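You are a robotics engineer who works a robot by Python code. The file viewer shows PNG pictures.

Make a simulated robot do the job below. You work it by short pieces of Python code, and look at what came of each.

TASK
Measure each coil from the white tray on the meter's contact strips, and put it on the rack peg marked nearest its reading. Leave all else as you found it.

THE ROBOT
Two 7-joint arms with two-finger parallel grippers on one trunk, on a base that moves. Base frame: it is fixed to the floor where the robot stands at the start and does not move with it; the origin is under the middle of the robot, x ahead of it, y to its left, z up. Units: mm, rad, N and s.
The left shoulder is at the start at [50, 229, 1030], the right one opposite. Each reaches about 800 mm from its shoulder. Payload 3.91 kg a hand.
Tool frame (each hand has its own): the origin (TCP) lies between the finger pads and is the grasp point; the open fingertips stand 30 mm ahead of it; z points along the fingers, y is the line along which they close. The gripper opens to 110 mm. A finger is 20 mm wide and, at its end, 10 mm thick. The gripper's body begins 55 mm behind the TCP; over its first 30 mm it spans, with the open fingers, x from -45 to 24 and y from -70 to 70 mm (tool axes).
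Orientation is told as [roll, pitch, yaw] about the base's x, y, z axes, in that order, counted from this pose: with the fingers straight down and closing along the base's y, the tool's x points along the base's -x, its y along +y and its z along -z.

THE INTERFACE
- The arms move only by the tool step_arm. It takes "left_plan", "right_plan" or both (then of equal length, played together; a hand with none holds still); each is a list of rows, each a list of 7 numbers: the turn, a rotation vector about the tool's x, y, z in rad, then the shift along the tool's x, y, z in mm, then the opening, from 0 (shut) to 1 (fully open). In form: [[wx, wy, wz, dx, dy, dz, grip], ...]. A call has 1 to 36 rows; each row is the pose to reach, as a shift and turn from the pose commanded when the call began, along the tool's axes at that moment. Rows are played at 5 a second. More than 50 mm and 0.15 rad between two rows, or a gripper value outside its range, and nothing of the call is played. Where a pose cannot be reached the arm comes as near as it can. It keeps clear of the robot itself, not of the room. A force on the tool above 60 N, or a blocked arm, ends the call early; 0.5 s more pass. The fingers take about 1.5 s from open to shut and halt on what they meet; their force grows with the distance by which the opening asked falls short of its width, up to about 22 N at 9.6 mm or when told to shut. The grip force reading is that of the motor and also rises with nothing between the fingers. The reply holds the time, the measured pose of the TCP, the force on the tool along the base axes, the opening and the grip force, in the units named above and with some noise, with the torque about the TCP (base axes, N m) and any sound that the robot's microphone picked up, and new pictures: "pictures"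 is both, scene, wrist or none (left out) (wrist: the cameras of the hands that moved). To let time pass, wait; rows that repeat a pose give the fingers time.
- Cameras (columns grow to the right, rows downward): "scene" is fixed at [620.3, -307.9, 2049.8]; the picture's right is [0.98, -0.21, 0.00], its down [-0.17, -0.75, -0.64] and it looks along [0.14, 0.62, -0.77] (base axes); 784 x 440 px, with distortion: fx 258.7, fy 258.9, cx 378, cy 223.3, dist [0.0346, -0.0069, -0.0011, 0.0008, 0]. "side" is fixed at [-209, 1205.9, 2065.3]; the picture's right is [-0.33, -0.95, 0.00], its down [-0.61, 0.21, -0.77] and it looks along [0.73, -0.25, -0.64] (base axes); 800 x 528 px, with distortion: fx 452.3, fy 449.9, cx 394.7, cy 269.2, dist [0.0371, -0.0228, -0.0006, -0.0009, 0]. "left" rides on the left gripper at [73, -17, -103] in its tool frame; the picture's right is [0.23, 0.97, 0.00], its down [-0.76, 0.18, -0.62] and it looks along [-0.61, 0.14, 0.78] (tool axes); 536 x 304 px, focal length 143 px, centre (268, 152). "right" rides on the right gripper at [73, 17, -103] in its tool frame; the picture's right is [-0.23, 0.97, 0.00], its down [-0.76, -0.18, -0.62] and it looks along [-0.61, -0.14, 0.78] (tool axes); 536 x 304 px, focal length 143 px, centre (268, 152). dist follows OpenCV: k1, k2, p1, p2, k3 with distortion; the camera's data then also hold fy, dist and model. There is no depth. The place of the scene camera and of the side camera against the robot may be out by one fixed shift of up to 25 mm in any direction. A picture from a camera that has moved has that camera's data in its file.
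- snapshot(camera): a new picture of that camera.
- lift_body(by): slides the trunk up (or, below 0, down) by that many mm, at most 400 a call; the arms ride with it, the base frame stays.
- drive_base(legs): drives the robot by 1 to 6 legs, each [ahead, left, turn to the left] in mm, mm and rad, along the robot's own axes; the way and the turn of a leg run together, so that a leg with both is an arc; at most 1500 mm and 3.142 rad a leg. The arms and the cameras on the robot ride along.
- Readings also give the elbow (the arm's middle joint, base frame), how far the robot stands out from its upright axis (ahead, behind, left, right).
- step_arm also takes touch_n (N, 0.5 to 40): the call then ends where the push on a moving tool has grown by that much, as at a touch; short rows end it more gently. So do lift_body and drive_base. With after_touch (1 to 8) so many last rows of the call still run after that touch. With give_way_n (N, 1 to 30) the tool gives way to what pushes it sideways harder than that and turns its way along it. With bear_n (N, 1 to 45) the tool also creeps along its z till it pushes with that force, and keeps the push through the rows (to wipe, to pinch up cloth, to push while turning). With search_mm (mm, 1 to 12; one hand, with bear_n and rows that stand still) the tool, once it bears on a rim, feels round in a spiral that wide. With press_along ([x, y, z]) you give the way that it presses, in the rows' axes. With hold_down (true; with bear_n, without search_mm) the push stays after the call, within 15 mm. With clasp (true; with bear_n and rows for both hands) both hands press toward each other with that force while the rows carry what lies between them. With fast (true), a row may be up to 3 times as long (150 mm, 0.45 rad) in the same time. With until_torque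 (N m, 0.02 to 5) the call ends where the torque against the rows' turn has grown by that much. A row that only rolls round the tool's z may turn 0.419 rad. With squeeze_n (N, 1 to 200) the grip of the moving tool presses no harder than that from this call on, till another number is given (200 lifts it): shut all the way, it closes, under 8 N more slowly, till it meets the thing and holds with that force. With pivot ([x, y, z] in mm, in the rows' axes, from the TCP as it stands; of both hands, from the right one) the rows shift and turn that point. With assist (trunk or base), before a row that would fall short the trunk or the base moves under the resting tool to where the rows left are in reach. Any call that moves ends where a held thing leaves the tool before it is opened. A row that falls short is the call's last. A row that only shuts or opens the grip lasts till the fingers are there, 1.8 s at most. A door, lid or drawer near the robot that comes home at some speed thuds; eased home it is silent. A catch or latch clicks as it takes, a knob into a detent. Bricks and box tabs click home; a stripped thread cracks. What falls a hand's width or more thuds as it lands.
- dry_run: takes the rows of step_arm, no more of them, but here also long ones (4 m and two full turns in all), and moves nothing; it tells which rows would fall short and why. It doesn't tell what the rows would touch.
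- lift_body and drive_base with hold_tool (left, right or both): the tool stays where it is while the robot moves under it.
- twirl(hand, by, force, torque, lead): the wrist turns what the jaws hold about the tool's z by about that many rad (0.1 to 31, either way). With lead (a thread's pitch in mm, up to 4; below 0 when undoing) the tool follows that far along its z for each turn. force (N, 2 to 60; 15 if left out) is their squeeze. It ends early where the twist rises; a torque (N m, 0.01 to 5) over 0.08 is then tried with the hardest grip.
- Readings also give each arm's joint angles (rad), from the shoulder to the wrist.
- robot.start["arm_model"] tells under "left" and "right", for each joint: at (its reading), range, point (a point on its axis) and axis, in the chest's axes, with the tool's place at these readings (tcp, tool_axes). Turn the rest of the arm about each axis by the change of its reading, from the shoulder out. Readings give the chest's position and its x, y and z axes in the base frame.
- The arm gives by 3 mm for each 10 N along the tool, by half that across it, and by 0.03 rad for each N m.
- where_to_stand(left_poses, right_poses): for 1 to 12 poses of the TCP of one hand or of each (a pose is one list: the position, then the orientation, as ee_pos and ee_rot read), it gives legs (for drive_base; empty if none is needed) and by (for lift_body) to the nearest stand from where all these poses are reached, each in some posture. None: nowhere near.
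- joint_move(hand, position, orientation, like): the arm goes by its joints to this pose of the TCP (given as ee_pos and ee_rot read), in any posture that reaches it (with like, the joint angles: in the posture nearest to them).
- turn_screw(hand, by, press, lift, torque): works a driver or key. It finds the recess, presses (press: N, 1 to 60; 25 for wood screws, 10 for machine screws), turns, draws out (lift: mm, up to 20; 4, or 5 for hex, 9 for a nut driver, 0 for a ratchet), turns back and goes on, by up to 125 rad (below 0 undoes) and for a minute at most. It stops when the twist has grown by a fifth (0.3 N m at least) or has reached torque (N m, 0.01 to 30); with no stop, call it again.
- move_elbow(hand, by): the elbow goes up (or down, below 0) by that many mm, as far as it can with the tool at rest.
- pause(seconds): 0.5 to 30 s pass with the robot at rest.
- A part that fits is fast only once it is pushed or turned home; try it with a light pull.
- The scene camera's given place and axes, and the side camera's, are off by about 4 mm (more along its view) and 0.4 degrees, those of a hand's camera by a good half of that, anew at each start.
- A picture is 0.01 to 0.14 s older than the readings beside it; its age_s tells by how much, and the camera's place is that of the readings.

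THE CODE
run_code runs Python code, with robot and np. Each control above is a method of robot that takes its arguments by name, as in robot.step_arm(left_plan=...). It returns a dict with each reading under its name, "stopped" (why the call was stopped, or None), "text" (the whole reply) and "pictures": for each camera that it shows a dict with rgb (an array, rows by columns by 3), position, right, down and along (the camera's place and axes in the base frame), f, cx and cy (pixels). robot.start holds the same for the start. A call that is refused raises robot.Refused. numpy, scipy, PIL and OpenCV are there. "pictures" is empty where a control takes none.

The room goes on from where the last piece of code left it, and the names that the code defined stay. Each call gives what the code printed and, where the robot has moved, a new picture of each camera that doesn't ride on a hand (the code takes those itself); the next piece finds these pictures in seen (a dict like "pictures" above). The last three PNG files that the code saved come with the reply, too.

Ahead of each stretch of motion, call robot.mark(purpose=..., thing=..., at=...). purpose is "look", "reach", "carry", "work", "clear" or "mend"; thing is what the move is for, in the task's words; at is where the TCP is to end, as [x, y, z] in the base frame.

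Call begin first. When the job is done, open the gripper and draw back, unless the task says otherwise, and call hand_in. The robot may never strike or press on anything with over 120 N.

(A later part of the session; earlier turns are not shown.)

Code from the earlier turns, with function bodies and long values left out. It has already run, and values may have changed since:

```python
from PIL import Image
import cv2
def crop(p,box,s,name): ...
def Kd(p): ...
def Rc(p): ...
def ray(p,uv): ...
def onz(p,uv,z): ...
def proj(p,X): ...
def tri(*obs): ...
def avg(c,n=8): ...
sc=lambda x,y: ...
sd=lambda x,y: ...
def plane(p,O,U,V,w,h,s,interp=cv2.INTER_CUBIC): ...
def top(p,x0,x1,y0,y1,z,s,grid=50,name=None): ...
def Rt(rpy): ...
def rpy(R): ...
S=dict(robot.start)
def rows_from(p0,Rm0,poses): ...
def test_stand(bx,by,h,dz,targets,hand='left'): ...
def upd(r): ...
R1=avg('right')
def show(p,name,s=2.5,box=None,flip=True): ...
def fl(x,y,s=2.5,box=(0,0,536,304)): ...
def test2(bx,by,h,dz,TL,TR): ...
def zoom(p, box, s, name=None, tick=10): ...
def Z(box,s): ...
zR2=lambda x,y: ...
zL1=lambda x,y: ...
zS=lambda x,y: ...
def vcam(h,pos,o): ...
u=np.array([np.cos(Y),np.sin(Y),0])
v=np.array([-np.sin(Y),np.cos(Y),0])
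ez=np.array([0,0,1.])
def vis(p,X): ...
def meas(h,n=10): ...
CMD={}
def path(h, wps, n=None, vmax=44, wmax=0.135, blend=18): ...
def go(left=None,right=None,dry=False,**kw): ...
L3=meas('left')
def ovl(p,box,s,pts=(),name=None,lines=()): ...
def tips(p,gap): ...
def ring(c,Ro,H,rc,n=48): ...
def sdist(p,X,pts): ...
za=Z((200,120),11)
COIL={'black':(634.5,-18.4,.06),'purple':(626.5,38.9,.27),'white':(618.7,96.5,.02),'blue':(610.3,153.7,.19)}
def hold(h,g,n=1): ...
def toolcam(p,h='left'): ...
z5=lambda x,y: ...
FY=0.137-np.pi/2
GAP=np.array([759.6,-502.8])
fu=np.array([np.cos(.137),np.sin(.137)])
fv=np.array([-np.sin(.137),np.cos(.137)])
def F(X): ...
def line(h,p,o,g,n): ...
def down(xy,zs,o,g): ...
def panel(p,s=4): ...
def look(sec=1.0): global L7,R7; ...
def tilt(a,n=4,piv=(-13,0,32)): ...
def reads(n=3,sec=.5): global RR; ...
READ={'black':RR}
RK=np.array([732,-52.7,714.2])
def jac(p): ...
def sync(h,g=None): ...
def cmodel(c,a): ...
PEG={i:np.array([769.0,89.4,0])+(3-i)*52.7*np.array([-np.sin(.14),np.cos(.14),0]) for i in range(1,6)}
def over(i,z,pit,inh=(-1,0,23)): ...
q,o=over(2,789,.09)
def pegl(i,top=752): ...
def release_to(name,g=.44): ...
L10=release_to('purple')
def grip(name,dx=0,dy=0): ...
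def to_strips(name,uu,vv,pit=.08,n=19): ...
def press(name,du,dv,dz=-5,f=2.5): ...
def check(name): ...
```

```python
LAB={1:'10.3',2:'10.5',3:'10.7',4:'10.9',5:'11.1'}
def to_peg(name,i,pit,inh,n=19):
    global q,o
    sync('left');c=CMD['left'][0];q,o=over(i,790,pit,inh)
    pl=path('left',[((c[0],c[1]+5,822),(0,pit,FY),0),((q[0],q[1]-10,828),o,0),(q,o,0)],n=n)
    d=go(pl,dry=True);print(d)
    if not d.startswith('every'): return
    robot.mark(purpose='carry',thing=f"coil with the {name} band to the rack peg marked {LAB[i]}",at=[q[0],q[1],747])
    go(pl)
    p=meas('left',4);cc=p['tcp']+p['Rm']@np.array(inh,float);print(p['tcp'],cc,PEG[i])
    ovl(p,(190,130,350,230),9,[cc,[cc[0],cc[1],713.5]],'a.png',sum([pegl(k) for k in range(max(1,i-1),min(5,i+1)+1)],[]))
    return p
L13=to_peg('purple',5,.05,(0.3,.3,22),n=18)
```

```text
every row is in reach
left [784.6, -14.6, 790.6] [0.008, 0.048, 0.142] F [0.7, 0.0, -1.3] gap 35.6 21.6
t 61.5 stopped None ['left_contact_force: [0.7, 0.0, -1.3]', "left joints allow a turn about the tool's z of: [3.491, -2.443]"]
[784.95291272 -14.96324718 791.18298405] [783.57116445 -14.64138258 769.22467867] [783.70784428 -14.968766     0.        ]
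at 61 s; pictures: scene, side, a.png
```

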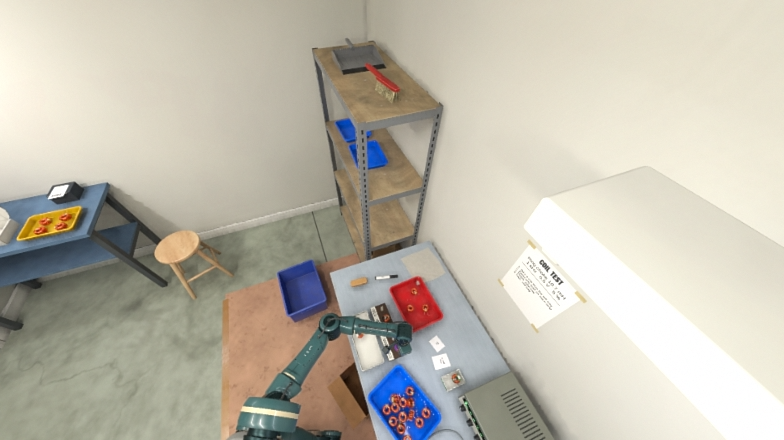

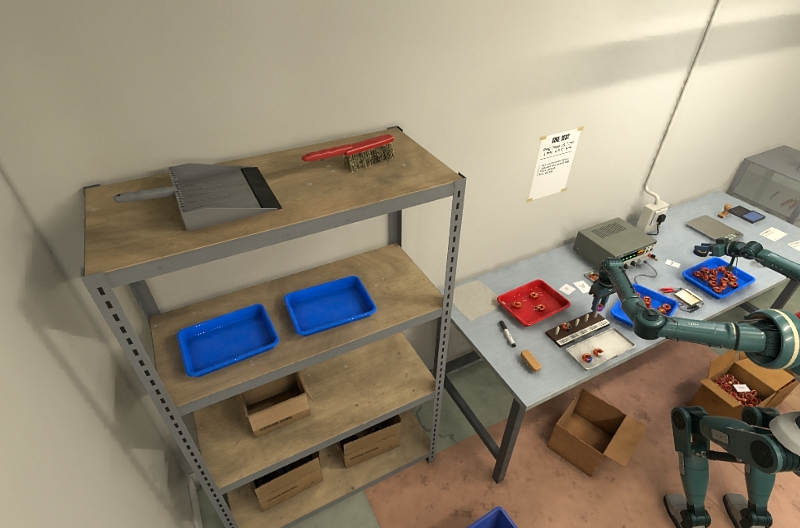

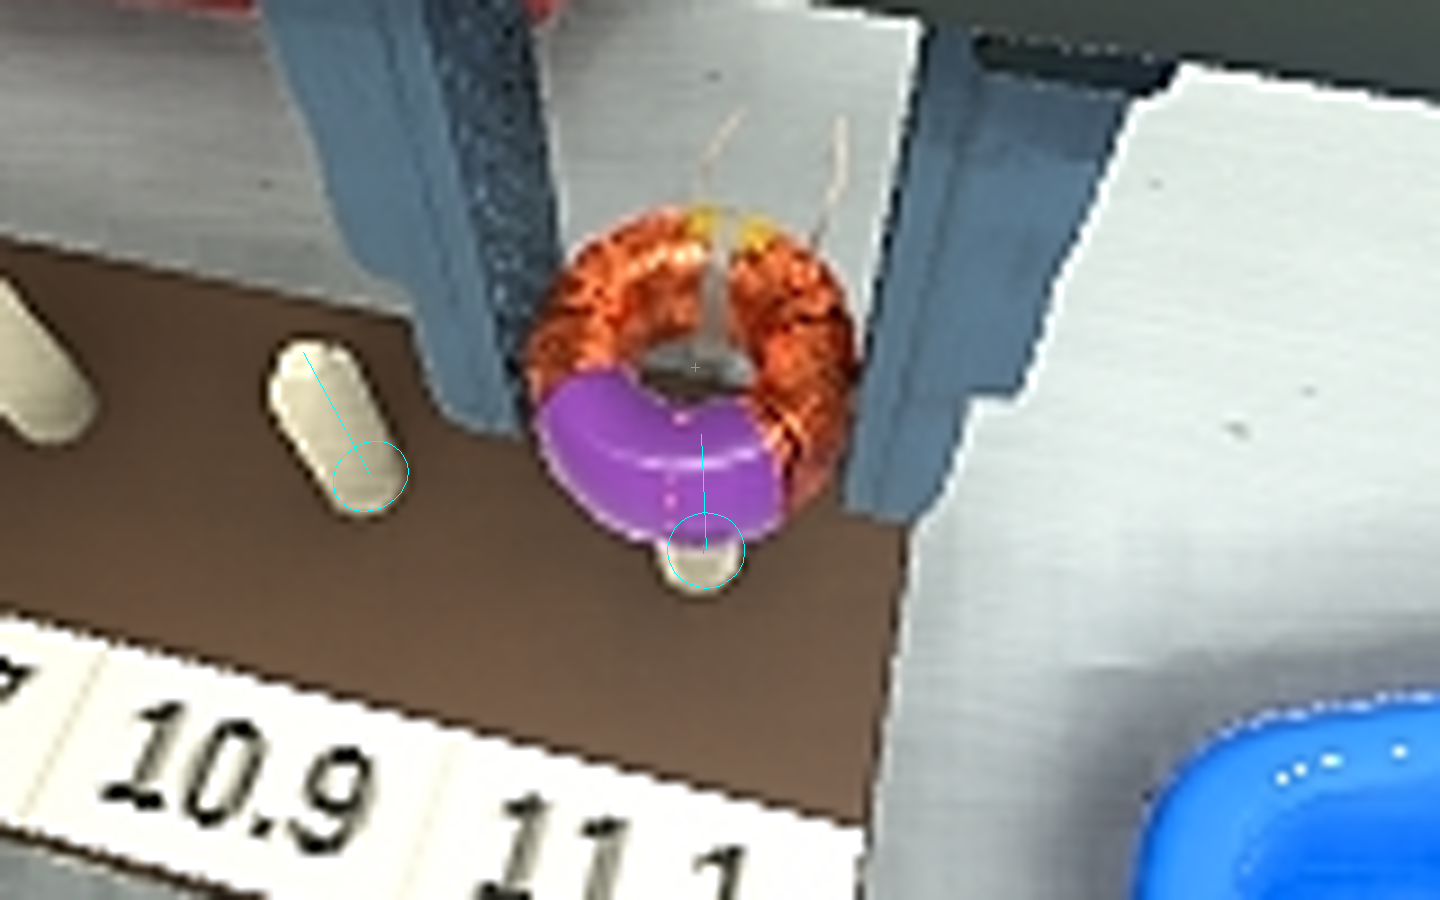

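```python
def seat(du=0,dv=0,zs=(785,780,775,770,765,760,755,751,748.5,747,745.7,744.5)):
    t=np.array(q)+du*u+dv*v
    r=go(down(t,zs,o,0),touch_n=3)
    p=meas('left',4);print(p['tcp']);zoom(p,(190,110,350,230),6,'b.png')
    return (p['tcp'][2]+r['left_ee_pos'][2])/2
z=seat(0,.5)
if z<749.5: L14=release_to('white')
```

```text
left [785.6, -14.2, 747.8] [0.005, 0.05, 0.145] F [-0.5, -0.3, 0.6] gap 35.6 21.9
t 64.5 stopped stopped in row 12 (left hand): the force on the tool changed by as much as was asked; the commanded pose now lies on the row's line, as far along as the tool got ['left_contact_force: [-0.5, -0.3, 0.6]', "left joints allow a turn about the tool's z of: [3.491, -2.443]", "stopped in row 12 (left hand): the force on the tool changed by as much as was asked; the commanded pose now lies on the row's line, as far along as the tool got"]
[785.37084209 -14.33739247 747.84482975]
left [785.6, -14.2, 747.8] [0.005, 0.05, 0.145] F [-0.2, 0.1, 0.2] gap 48.3 0.0
t 65.2 stopped None ['left_contact_force: [-0.2, 0.1, 0.2]', 'left_mean force: [-0.44, 0.2, 0.02]', "left joints allow a turn about the tool's z of: [3.491, -2.443]"]
left [619.2, 95.9, 761.8] [-0.001, -0.006, 0.018] F [0.0, -0.5, -0.7] gap 48.3 0.1
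t 67.9 stopped None ['left_contact_force: [0.0, -0.5, -0.7]', "left joints allow a turn about the tool's z of: [3.142, -2.618]"]
[619.58854712  96.06277307 762.62644765]
at 68 s; pictures: scene, side, b.png, a.png
```

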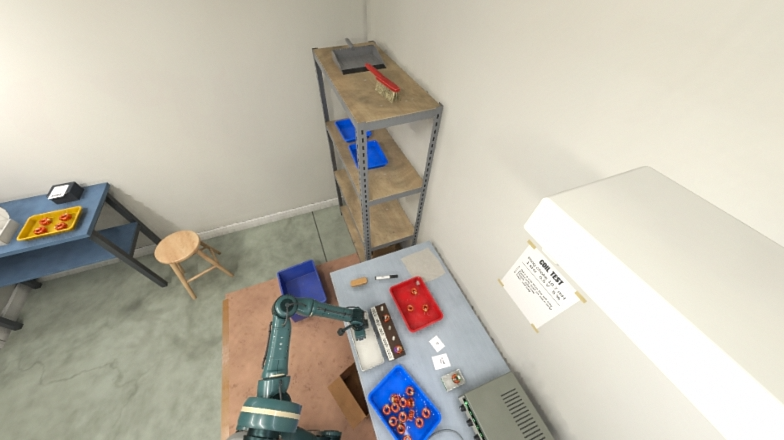

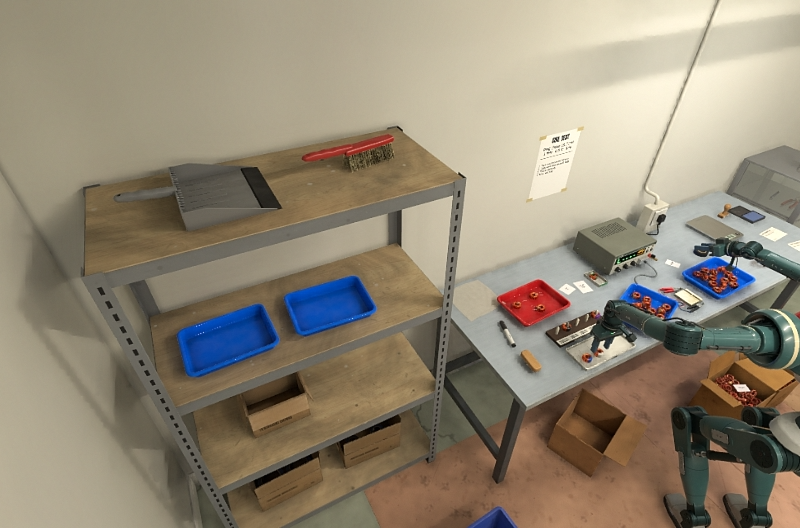

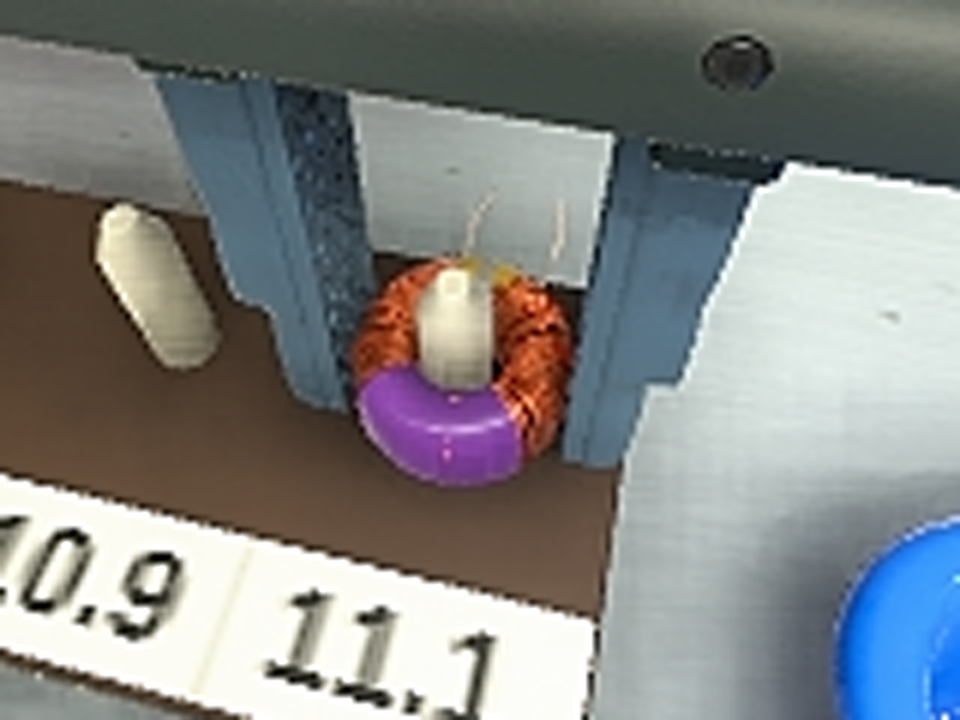

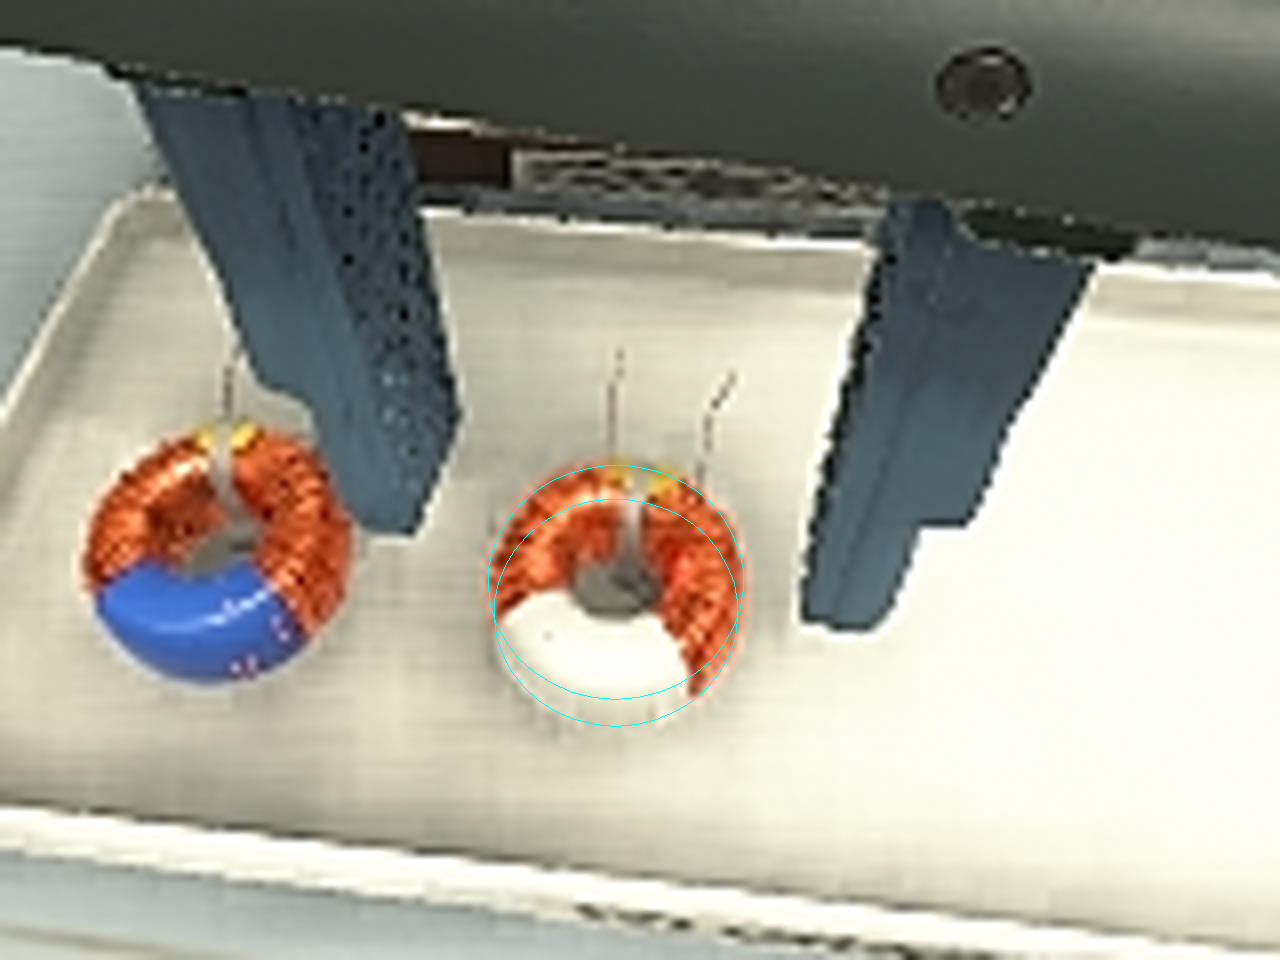

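```python
L15=grip('white',0,-.3)
Image.fromarray(np.vstack([plane(p,RK+215*v+3*ez,-v,-ez,160,22,8,cv2.INTER_LANCZOS4) for p in(L14,L10,L3,R1)])).save('b.png')
```

```text
left [617.6, 97.4, 734.8] [0.002, 0.002, 0.022] F [0.9, 0.0, 0.2] gap 48.3 0.2
t 69.4 stopped None ['left_contact_force: [0.9, 0.0, 0.2]', "left joints allow a turn about the tool's z of: [3.316, -2.618]"]
left [617.6, 97.3, 735.3] [0.002, 0.002, 0.022] F [-0.7, 0.0, 0.4] gap 35.4 21.7
t 70.2 stopped None ['left_contact_force: [-0.7, 0.0, 0.4]', 'left_mean force: [-0.06, -0.1, 0.39]', "left joints allow a turn about the tool's z of: [3.316, -2.618]"]
[618.85492149  95.21998905 734.50709645]
at 70 s; pictures: scene, side, a.png, b.png
```

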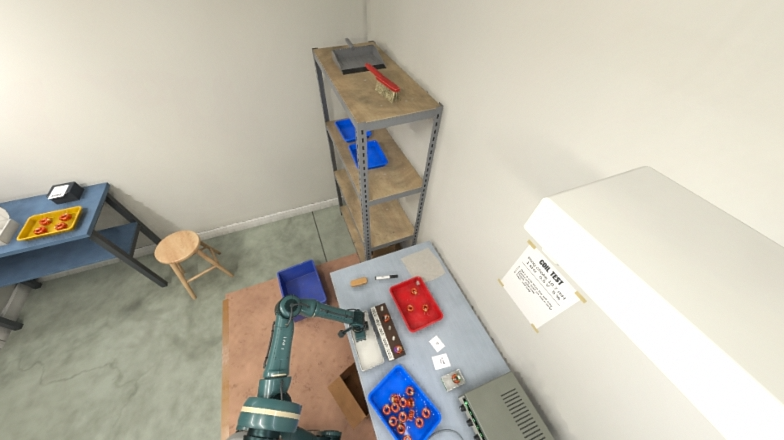

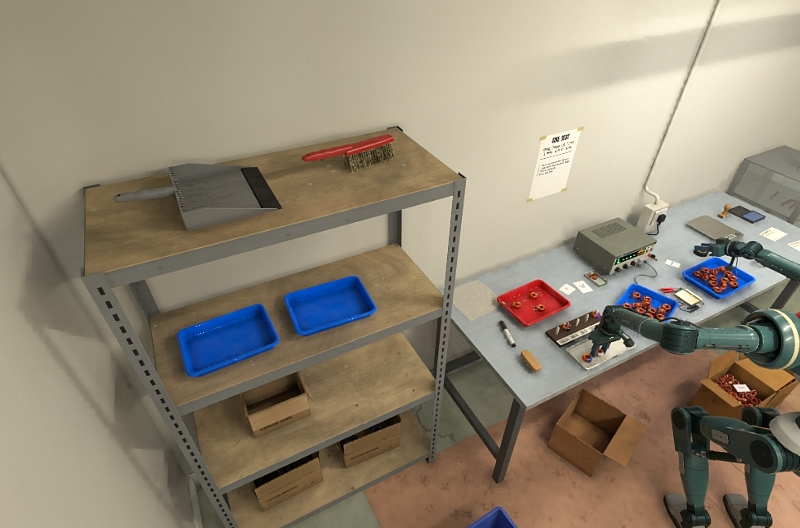

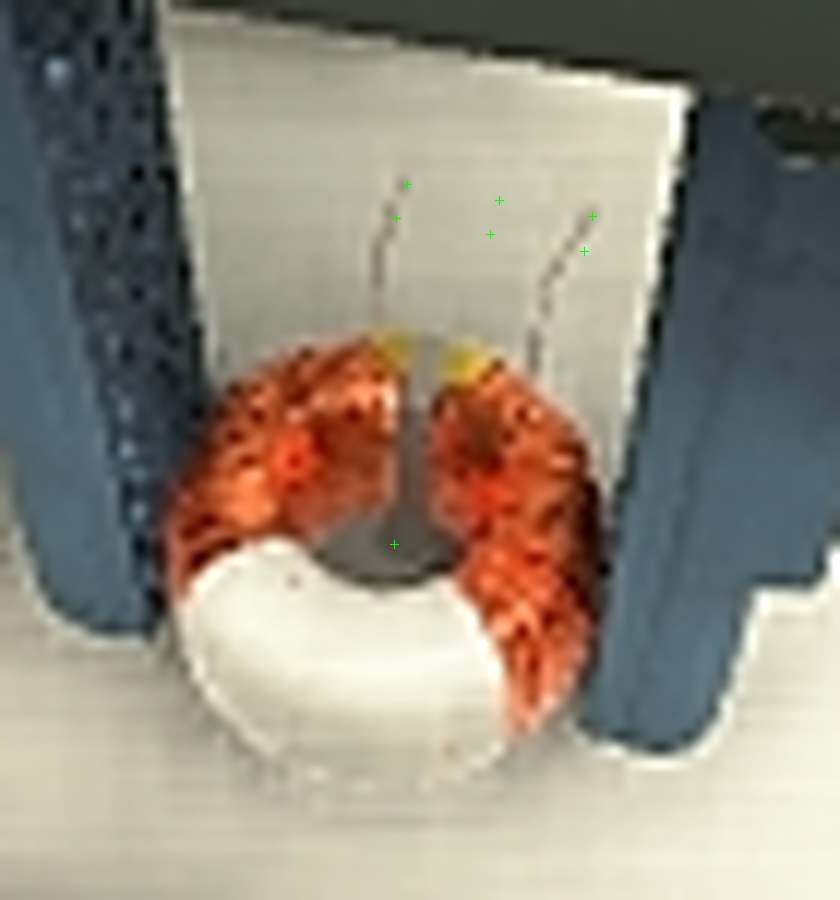

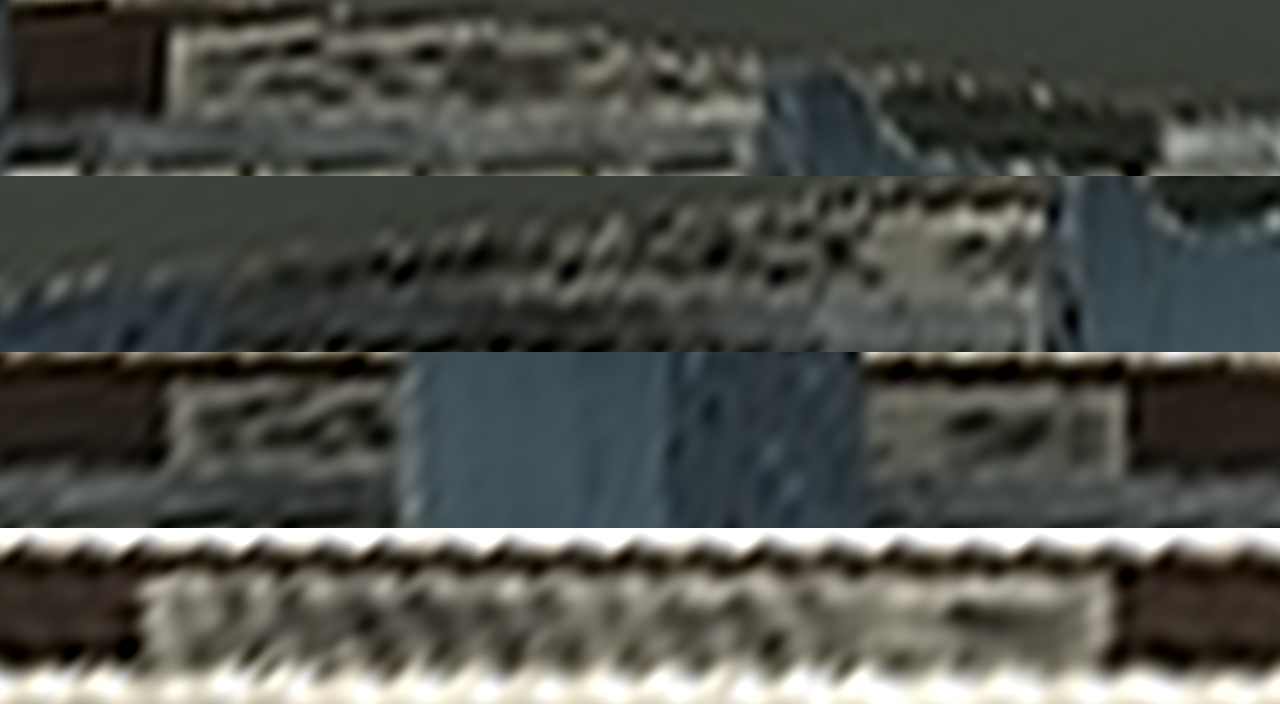

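```python
L16=to_strips('white',-2.5,43.5,n=21)
```

```text
every row is in reach
left [753.1, -461.0, 753.5] [-0.003, 0.077, -1.43] F [0.0, -0.2, -0.7] gap 35.4 21.8
t 74.8 stopped None ['left_contact_force: [0.0, -0.2, -0.7]', "left joints allow a turn about the tool's z of: [2.618, -3.491]"]
[ -1.3  43.7 754.2] [-7.000e-01  4.230e+01  7.535e+02]
at 75 s; pictures: scene, side, a.png
```

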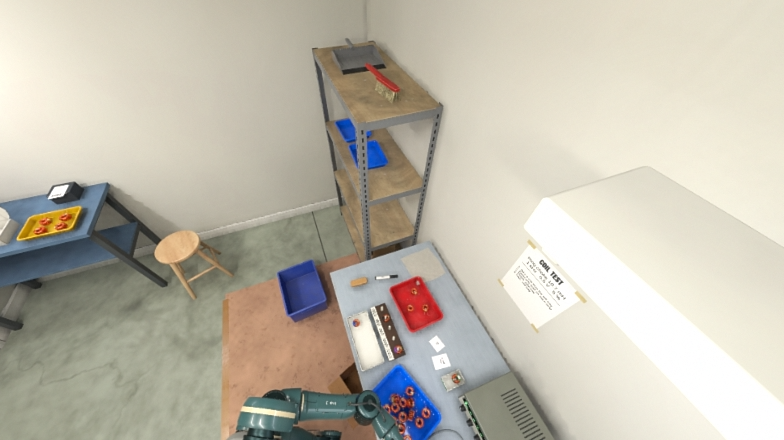

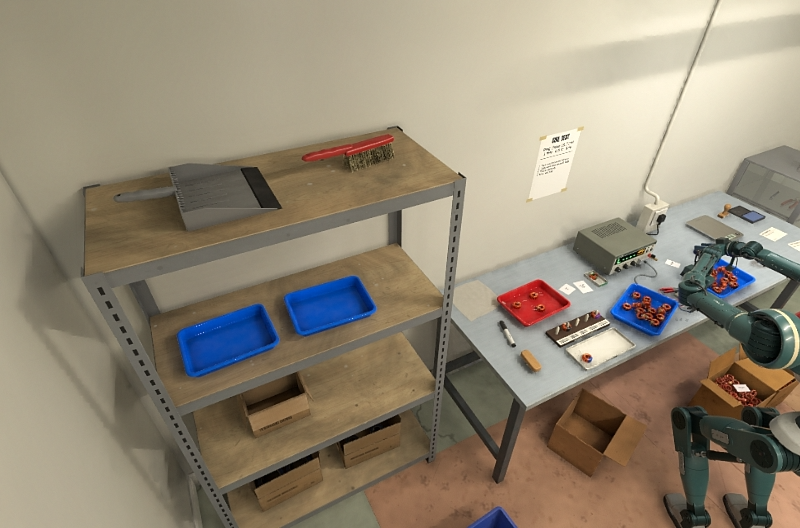

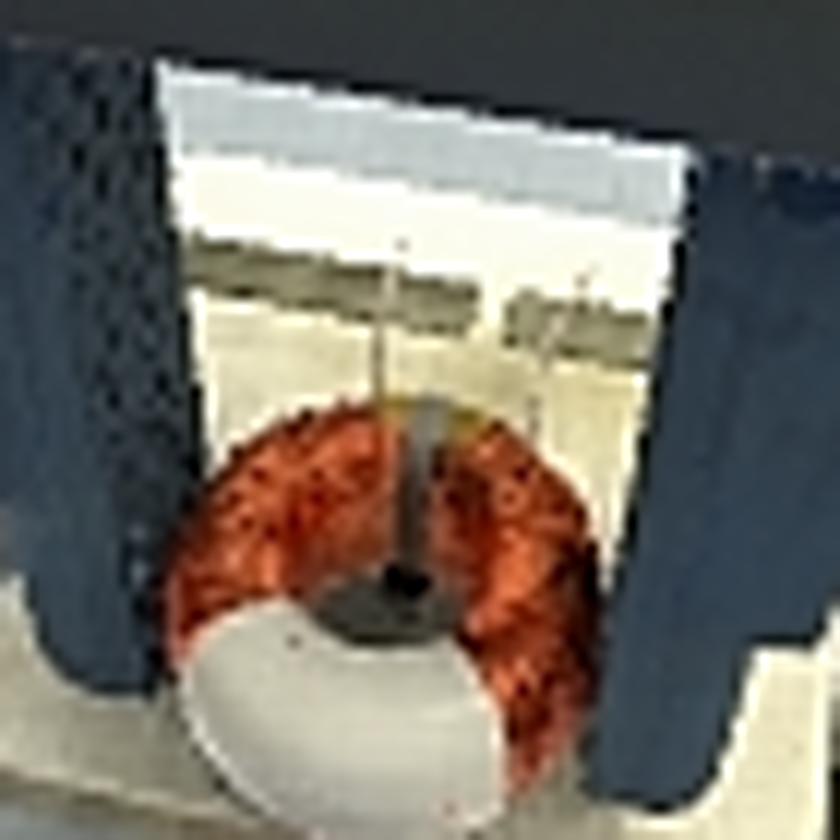

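```python
press('white',-.5,0,dz=-4)
```

```text
left [752.5, -460.1, 751.1] [-0.003, 0.077, -1.43] F [-0.9, 0.0, -0.8] gap 35.4 21.6
t 75.4 stopped None ['left_contact_force: [-0.9, 0.0, -0.8]', "left joints allow a turn about the tool's z of: [2.618, -3.491]"]
left [752.3, -459.8, 748.7] [-0.002, 0.074, -1.43] F [0.1, 1.0, 2.6] gap 35.4 22.2
t 76.8 stopped None ['left_contact_force: [0.1, 1.0, 2.6]', 'left_mean force: [-0.37, 0.62, 0.8]', 'left_still pressing with: 2.5', "left joints allow a turn about the tool's z of: [2.618, -3.491]"]
[0.17, 0.69, 1.74] [-0.07, -0.03, 0.02] [ -1.4  43.4 748.6]
at 79 s; pictures: scene, side, b.png, a.png, c.png
```

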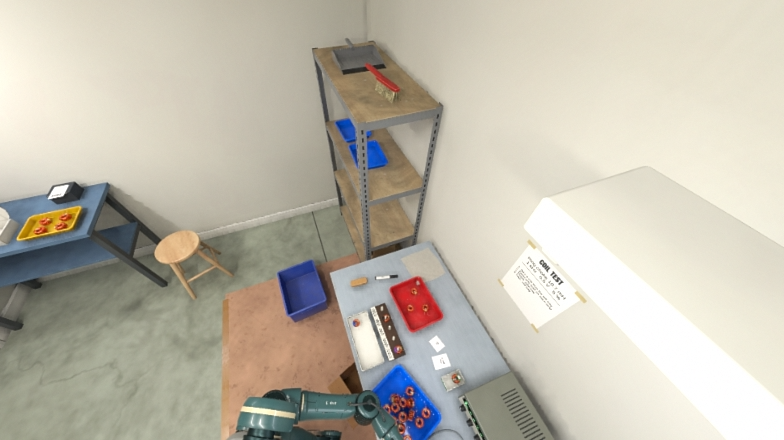

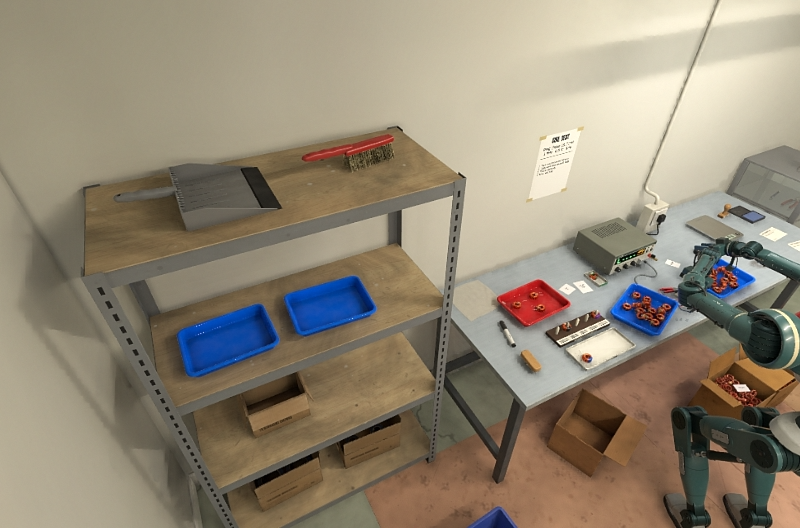

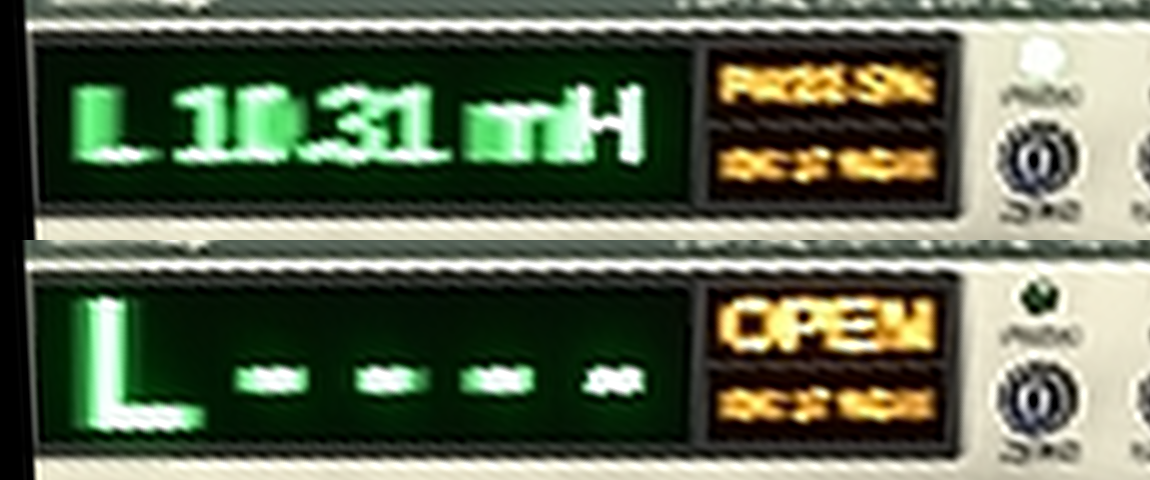

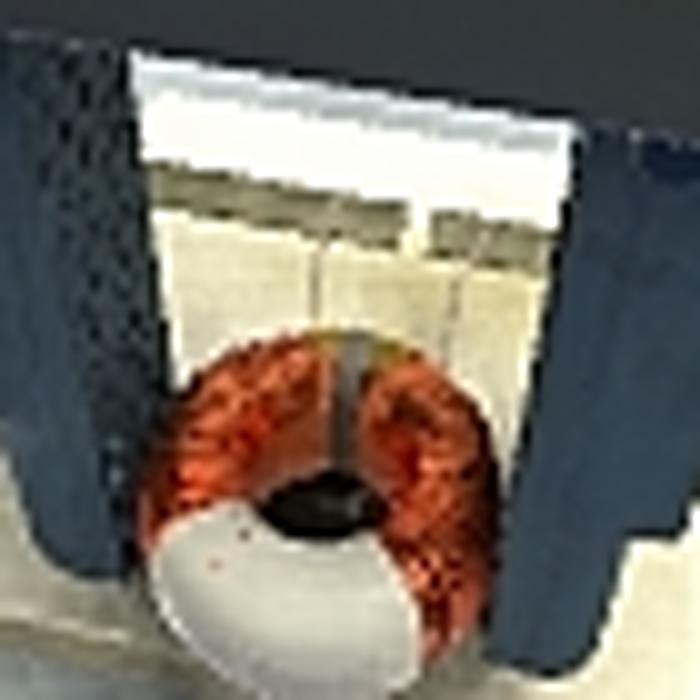

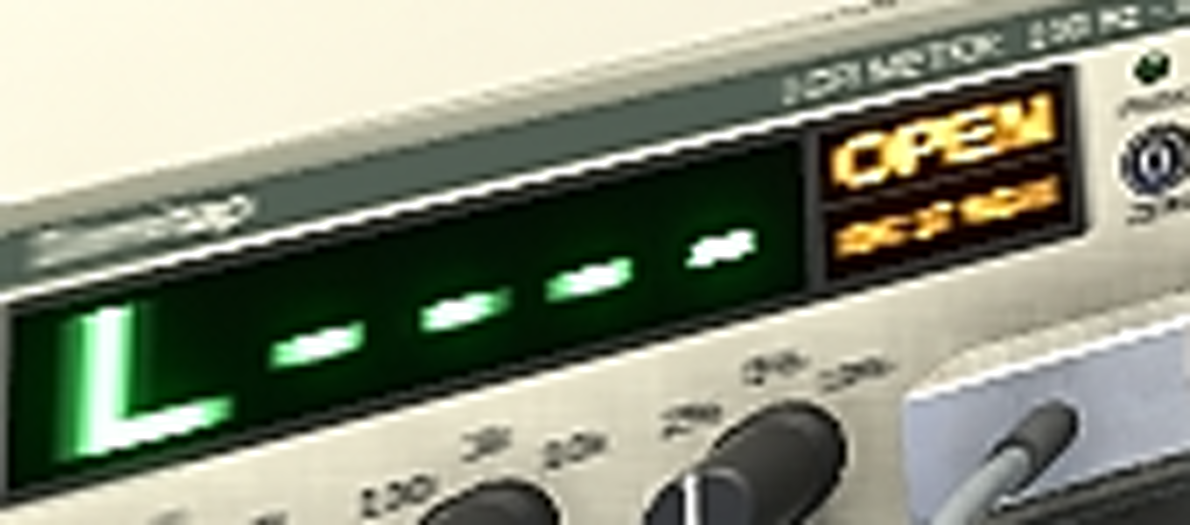

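```python
go(hold('left',0,4),bear_n=3.8,hold_down=True)
check('white')
```

```text
left [753.0, -460.6, 747.0] [-0.002, 0.074, -1.431] F [0.9, 0.6, 1.5] gap 35.4 22.3
t 79.8 stopped None ['left_contact_force: [0.9, 0.6, 1.5]', 'left_mean force: [0.16, 0.47, 1.72]', 'left_still pressing with: 3.8', "left joints allow a turn about the tool's z of: [2.618, -3.491]"]
[0.51, 1.22, 2.66] [-0.06, -0.05, 0.02] [-5.000e-01  4.370e+01  7.438e+02]
at 82 s; pictures: scene, side, b.png, a.png, c.png
```

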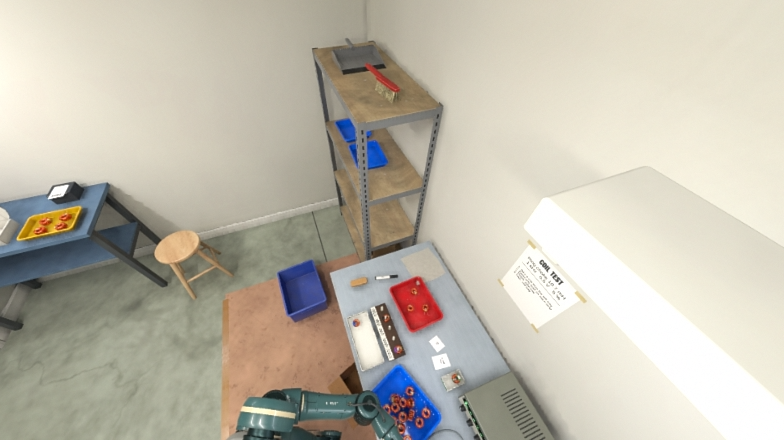

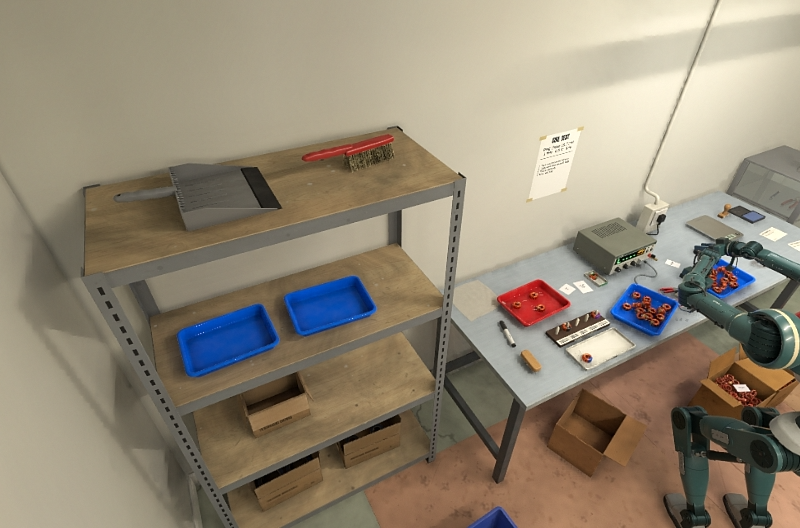

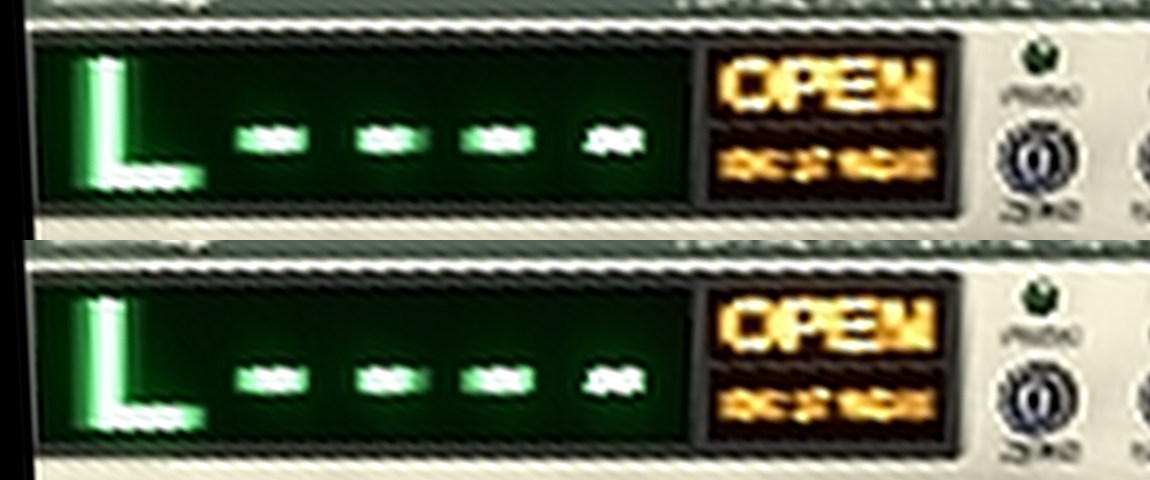

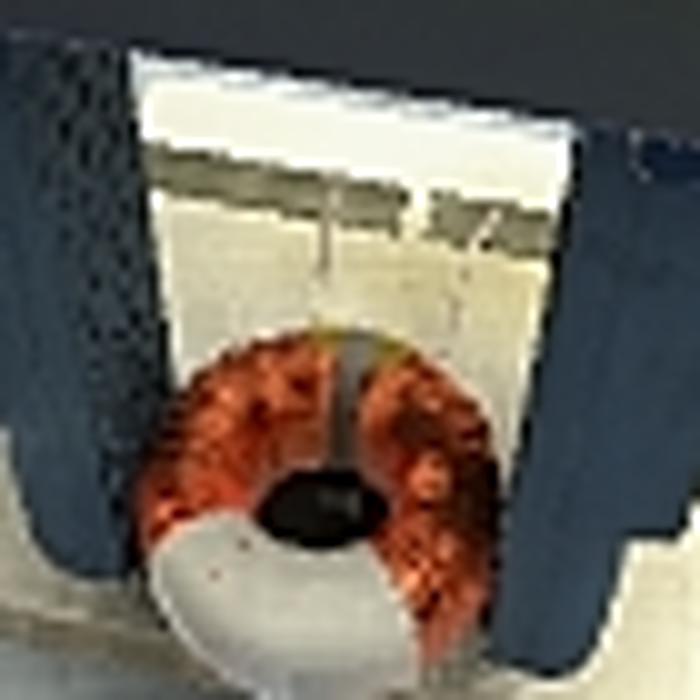

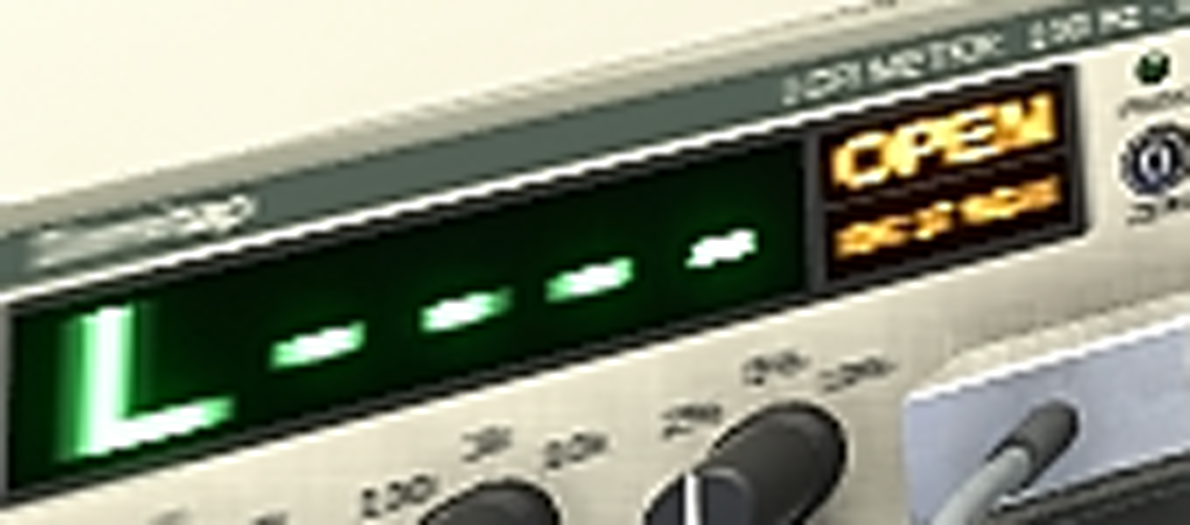

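```python
T3=toolcam(L3)
for a in[(992,745),(1095,758),(1125,700),(1157,622),(1222,612),(1300,450)]:
    o_,v_=ray(T3,za(*a));print(a,(o_+v_*(10-o_[0])/v_[0]).round(1))
L17=to_peg('white',1,.06,(0,.3,21.7),n=21)
```

```text
(992, 745) [ 10.  -25.   28.4]
(1095, 758) [ 10.  -33.8  26.7]
(1125, 700) [ 10.  -34.2  15.2]
(1157, 622) [ 10.  -34.1   2.2]
(1222, 612) [ 10.  -38.2  -1. ]
(1300, 450) [ 10.  -38.1 -21.7]
every row is in reach
left [755.6, 193.7, 790.7] [0.008, 0.064, 0.149] F [-0.4, 0.2, -0.2] gap 35.4 21.7
t 86.7 stopped None ['left_contact_force: [-0.4, 0.2, -0.2]', "left joints allow a turn about the tool's z of: [2.793, -3.142]"]
[755.41946624 195.72444956 791.52861542] [753.96172331 195.98035351 769.87706816] [754.29215572 193.768766     0.        ]
at 87 s; pictures: scene, side, a.png
```

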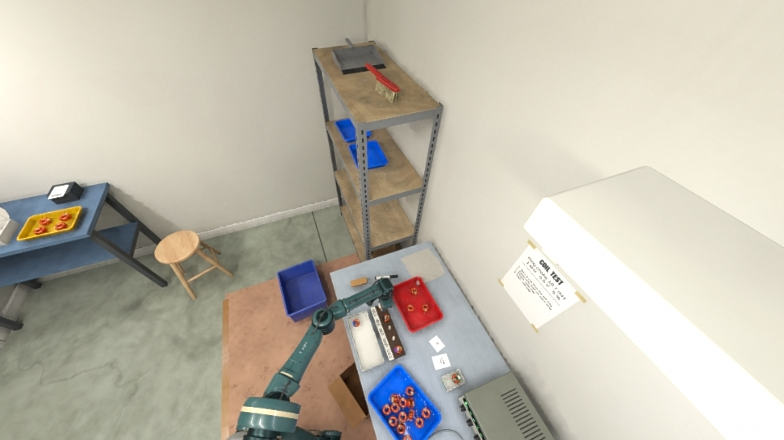

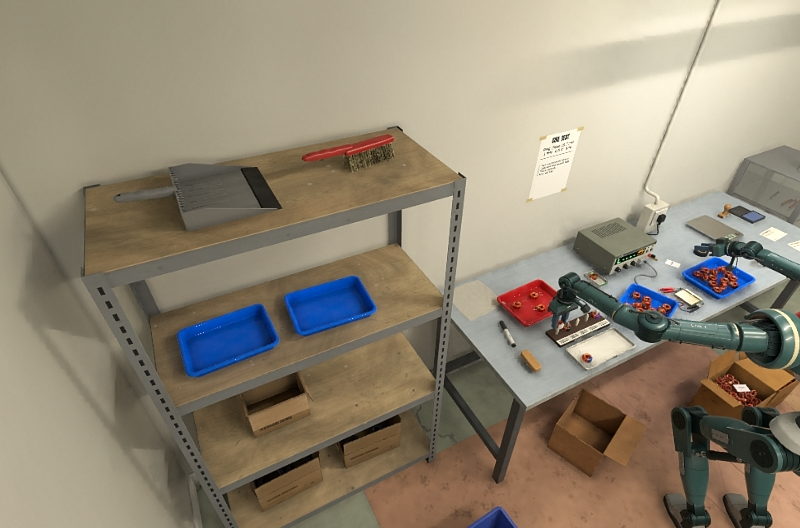

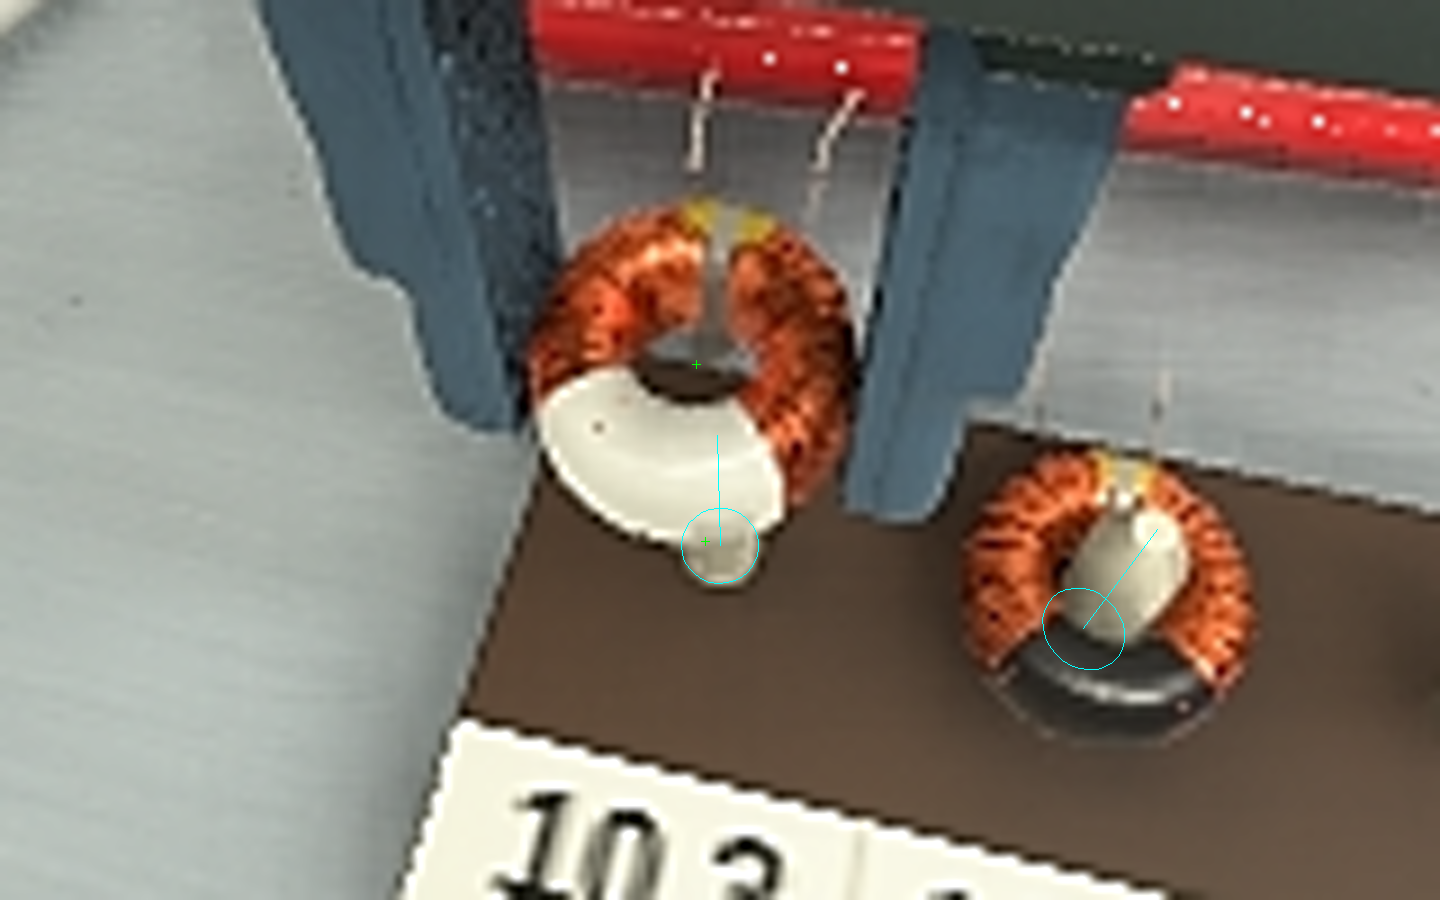

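```python
z=seat(-.6,-1.7,zs=(788,784,779,774,769,764,759,754,750,748,746.5,745.2,744))
if z<749.5: L18=release_to('blue',.385)
```

```text
left [754.9, 190.8, 747.3] [0.008, 0.064, 0.149] F [0.5, 0.4, 2.5] gap 35.4 21.9
t 89.6 stopped None ['left_contact_force: [0.5, 0.4, 2.5]', "left joints allow a turn about the tool's z of: [2.793, -3.142]"]
[755.83711696 192.562555   747.31395551]
left [754.7, 191.0, 746.9] [0.007, 0.062, 0.15] F [0.0, 0.6, 1.8] gap 42.3 0.2
t 90.2 stopped None ['left_contact_force: [0.0, 0.6, 1.8]', 'left_mean force: [0.12, 0.01, 1.8]', "left joints allow a turn about the tool's z of: [2.793, -3.142]"]
left [611.2, 153.9, 759.6] [-0.003, -0.003, 0.191] F [-0.1, -0.6, -0.3] gap 46.6 0.0
t 92.7 stopped None ['left_contact_force: [-0.1, -0.6, -0.3]', "left joints allow a turn about the tool's z of: [3.142, -2.793]"]
[611.13832558 153.00119285 760.77185226]
at 93 s; pictures: scene, side, b.png, a.png
```

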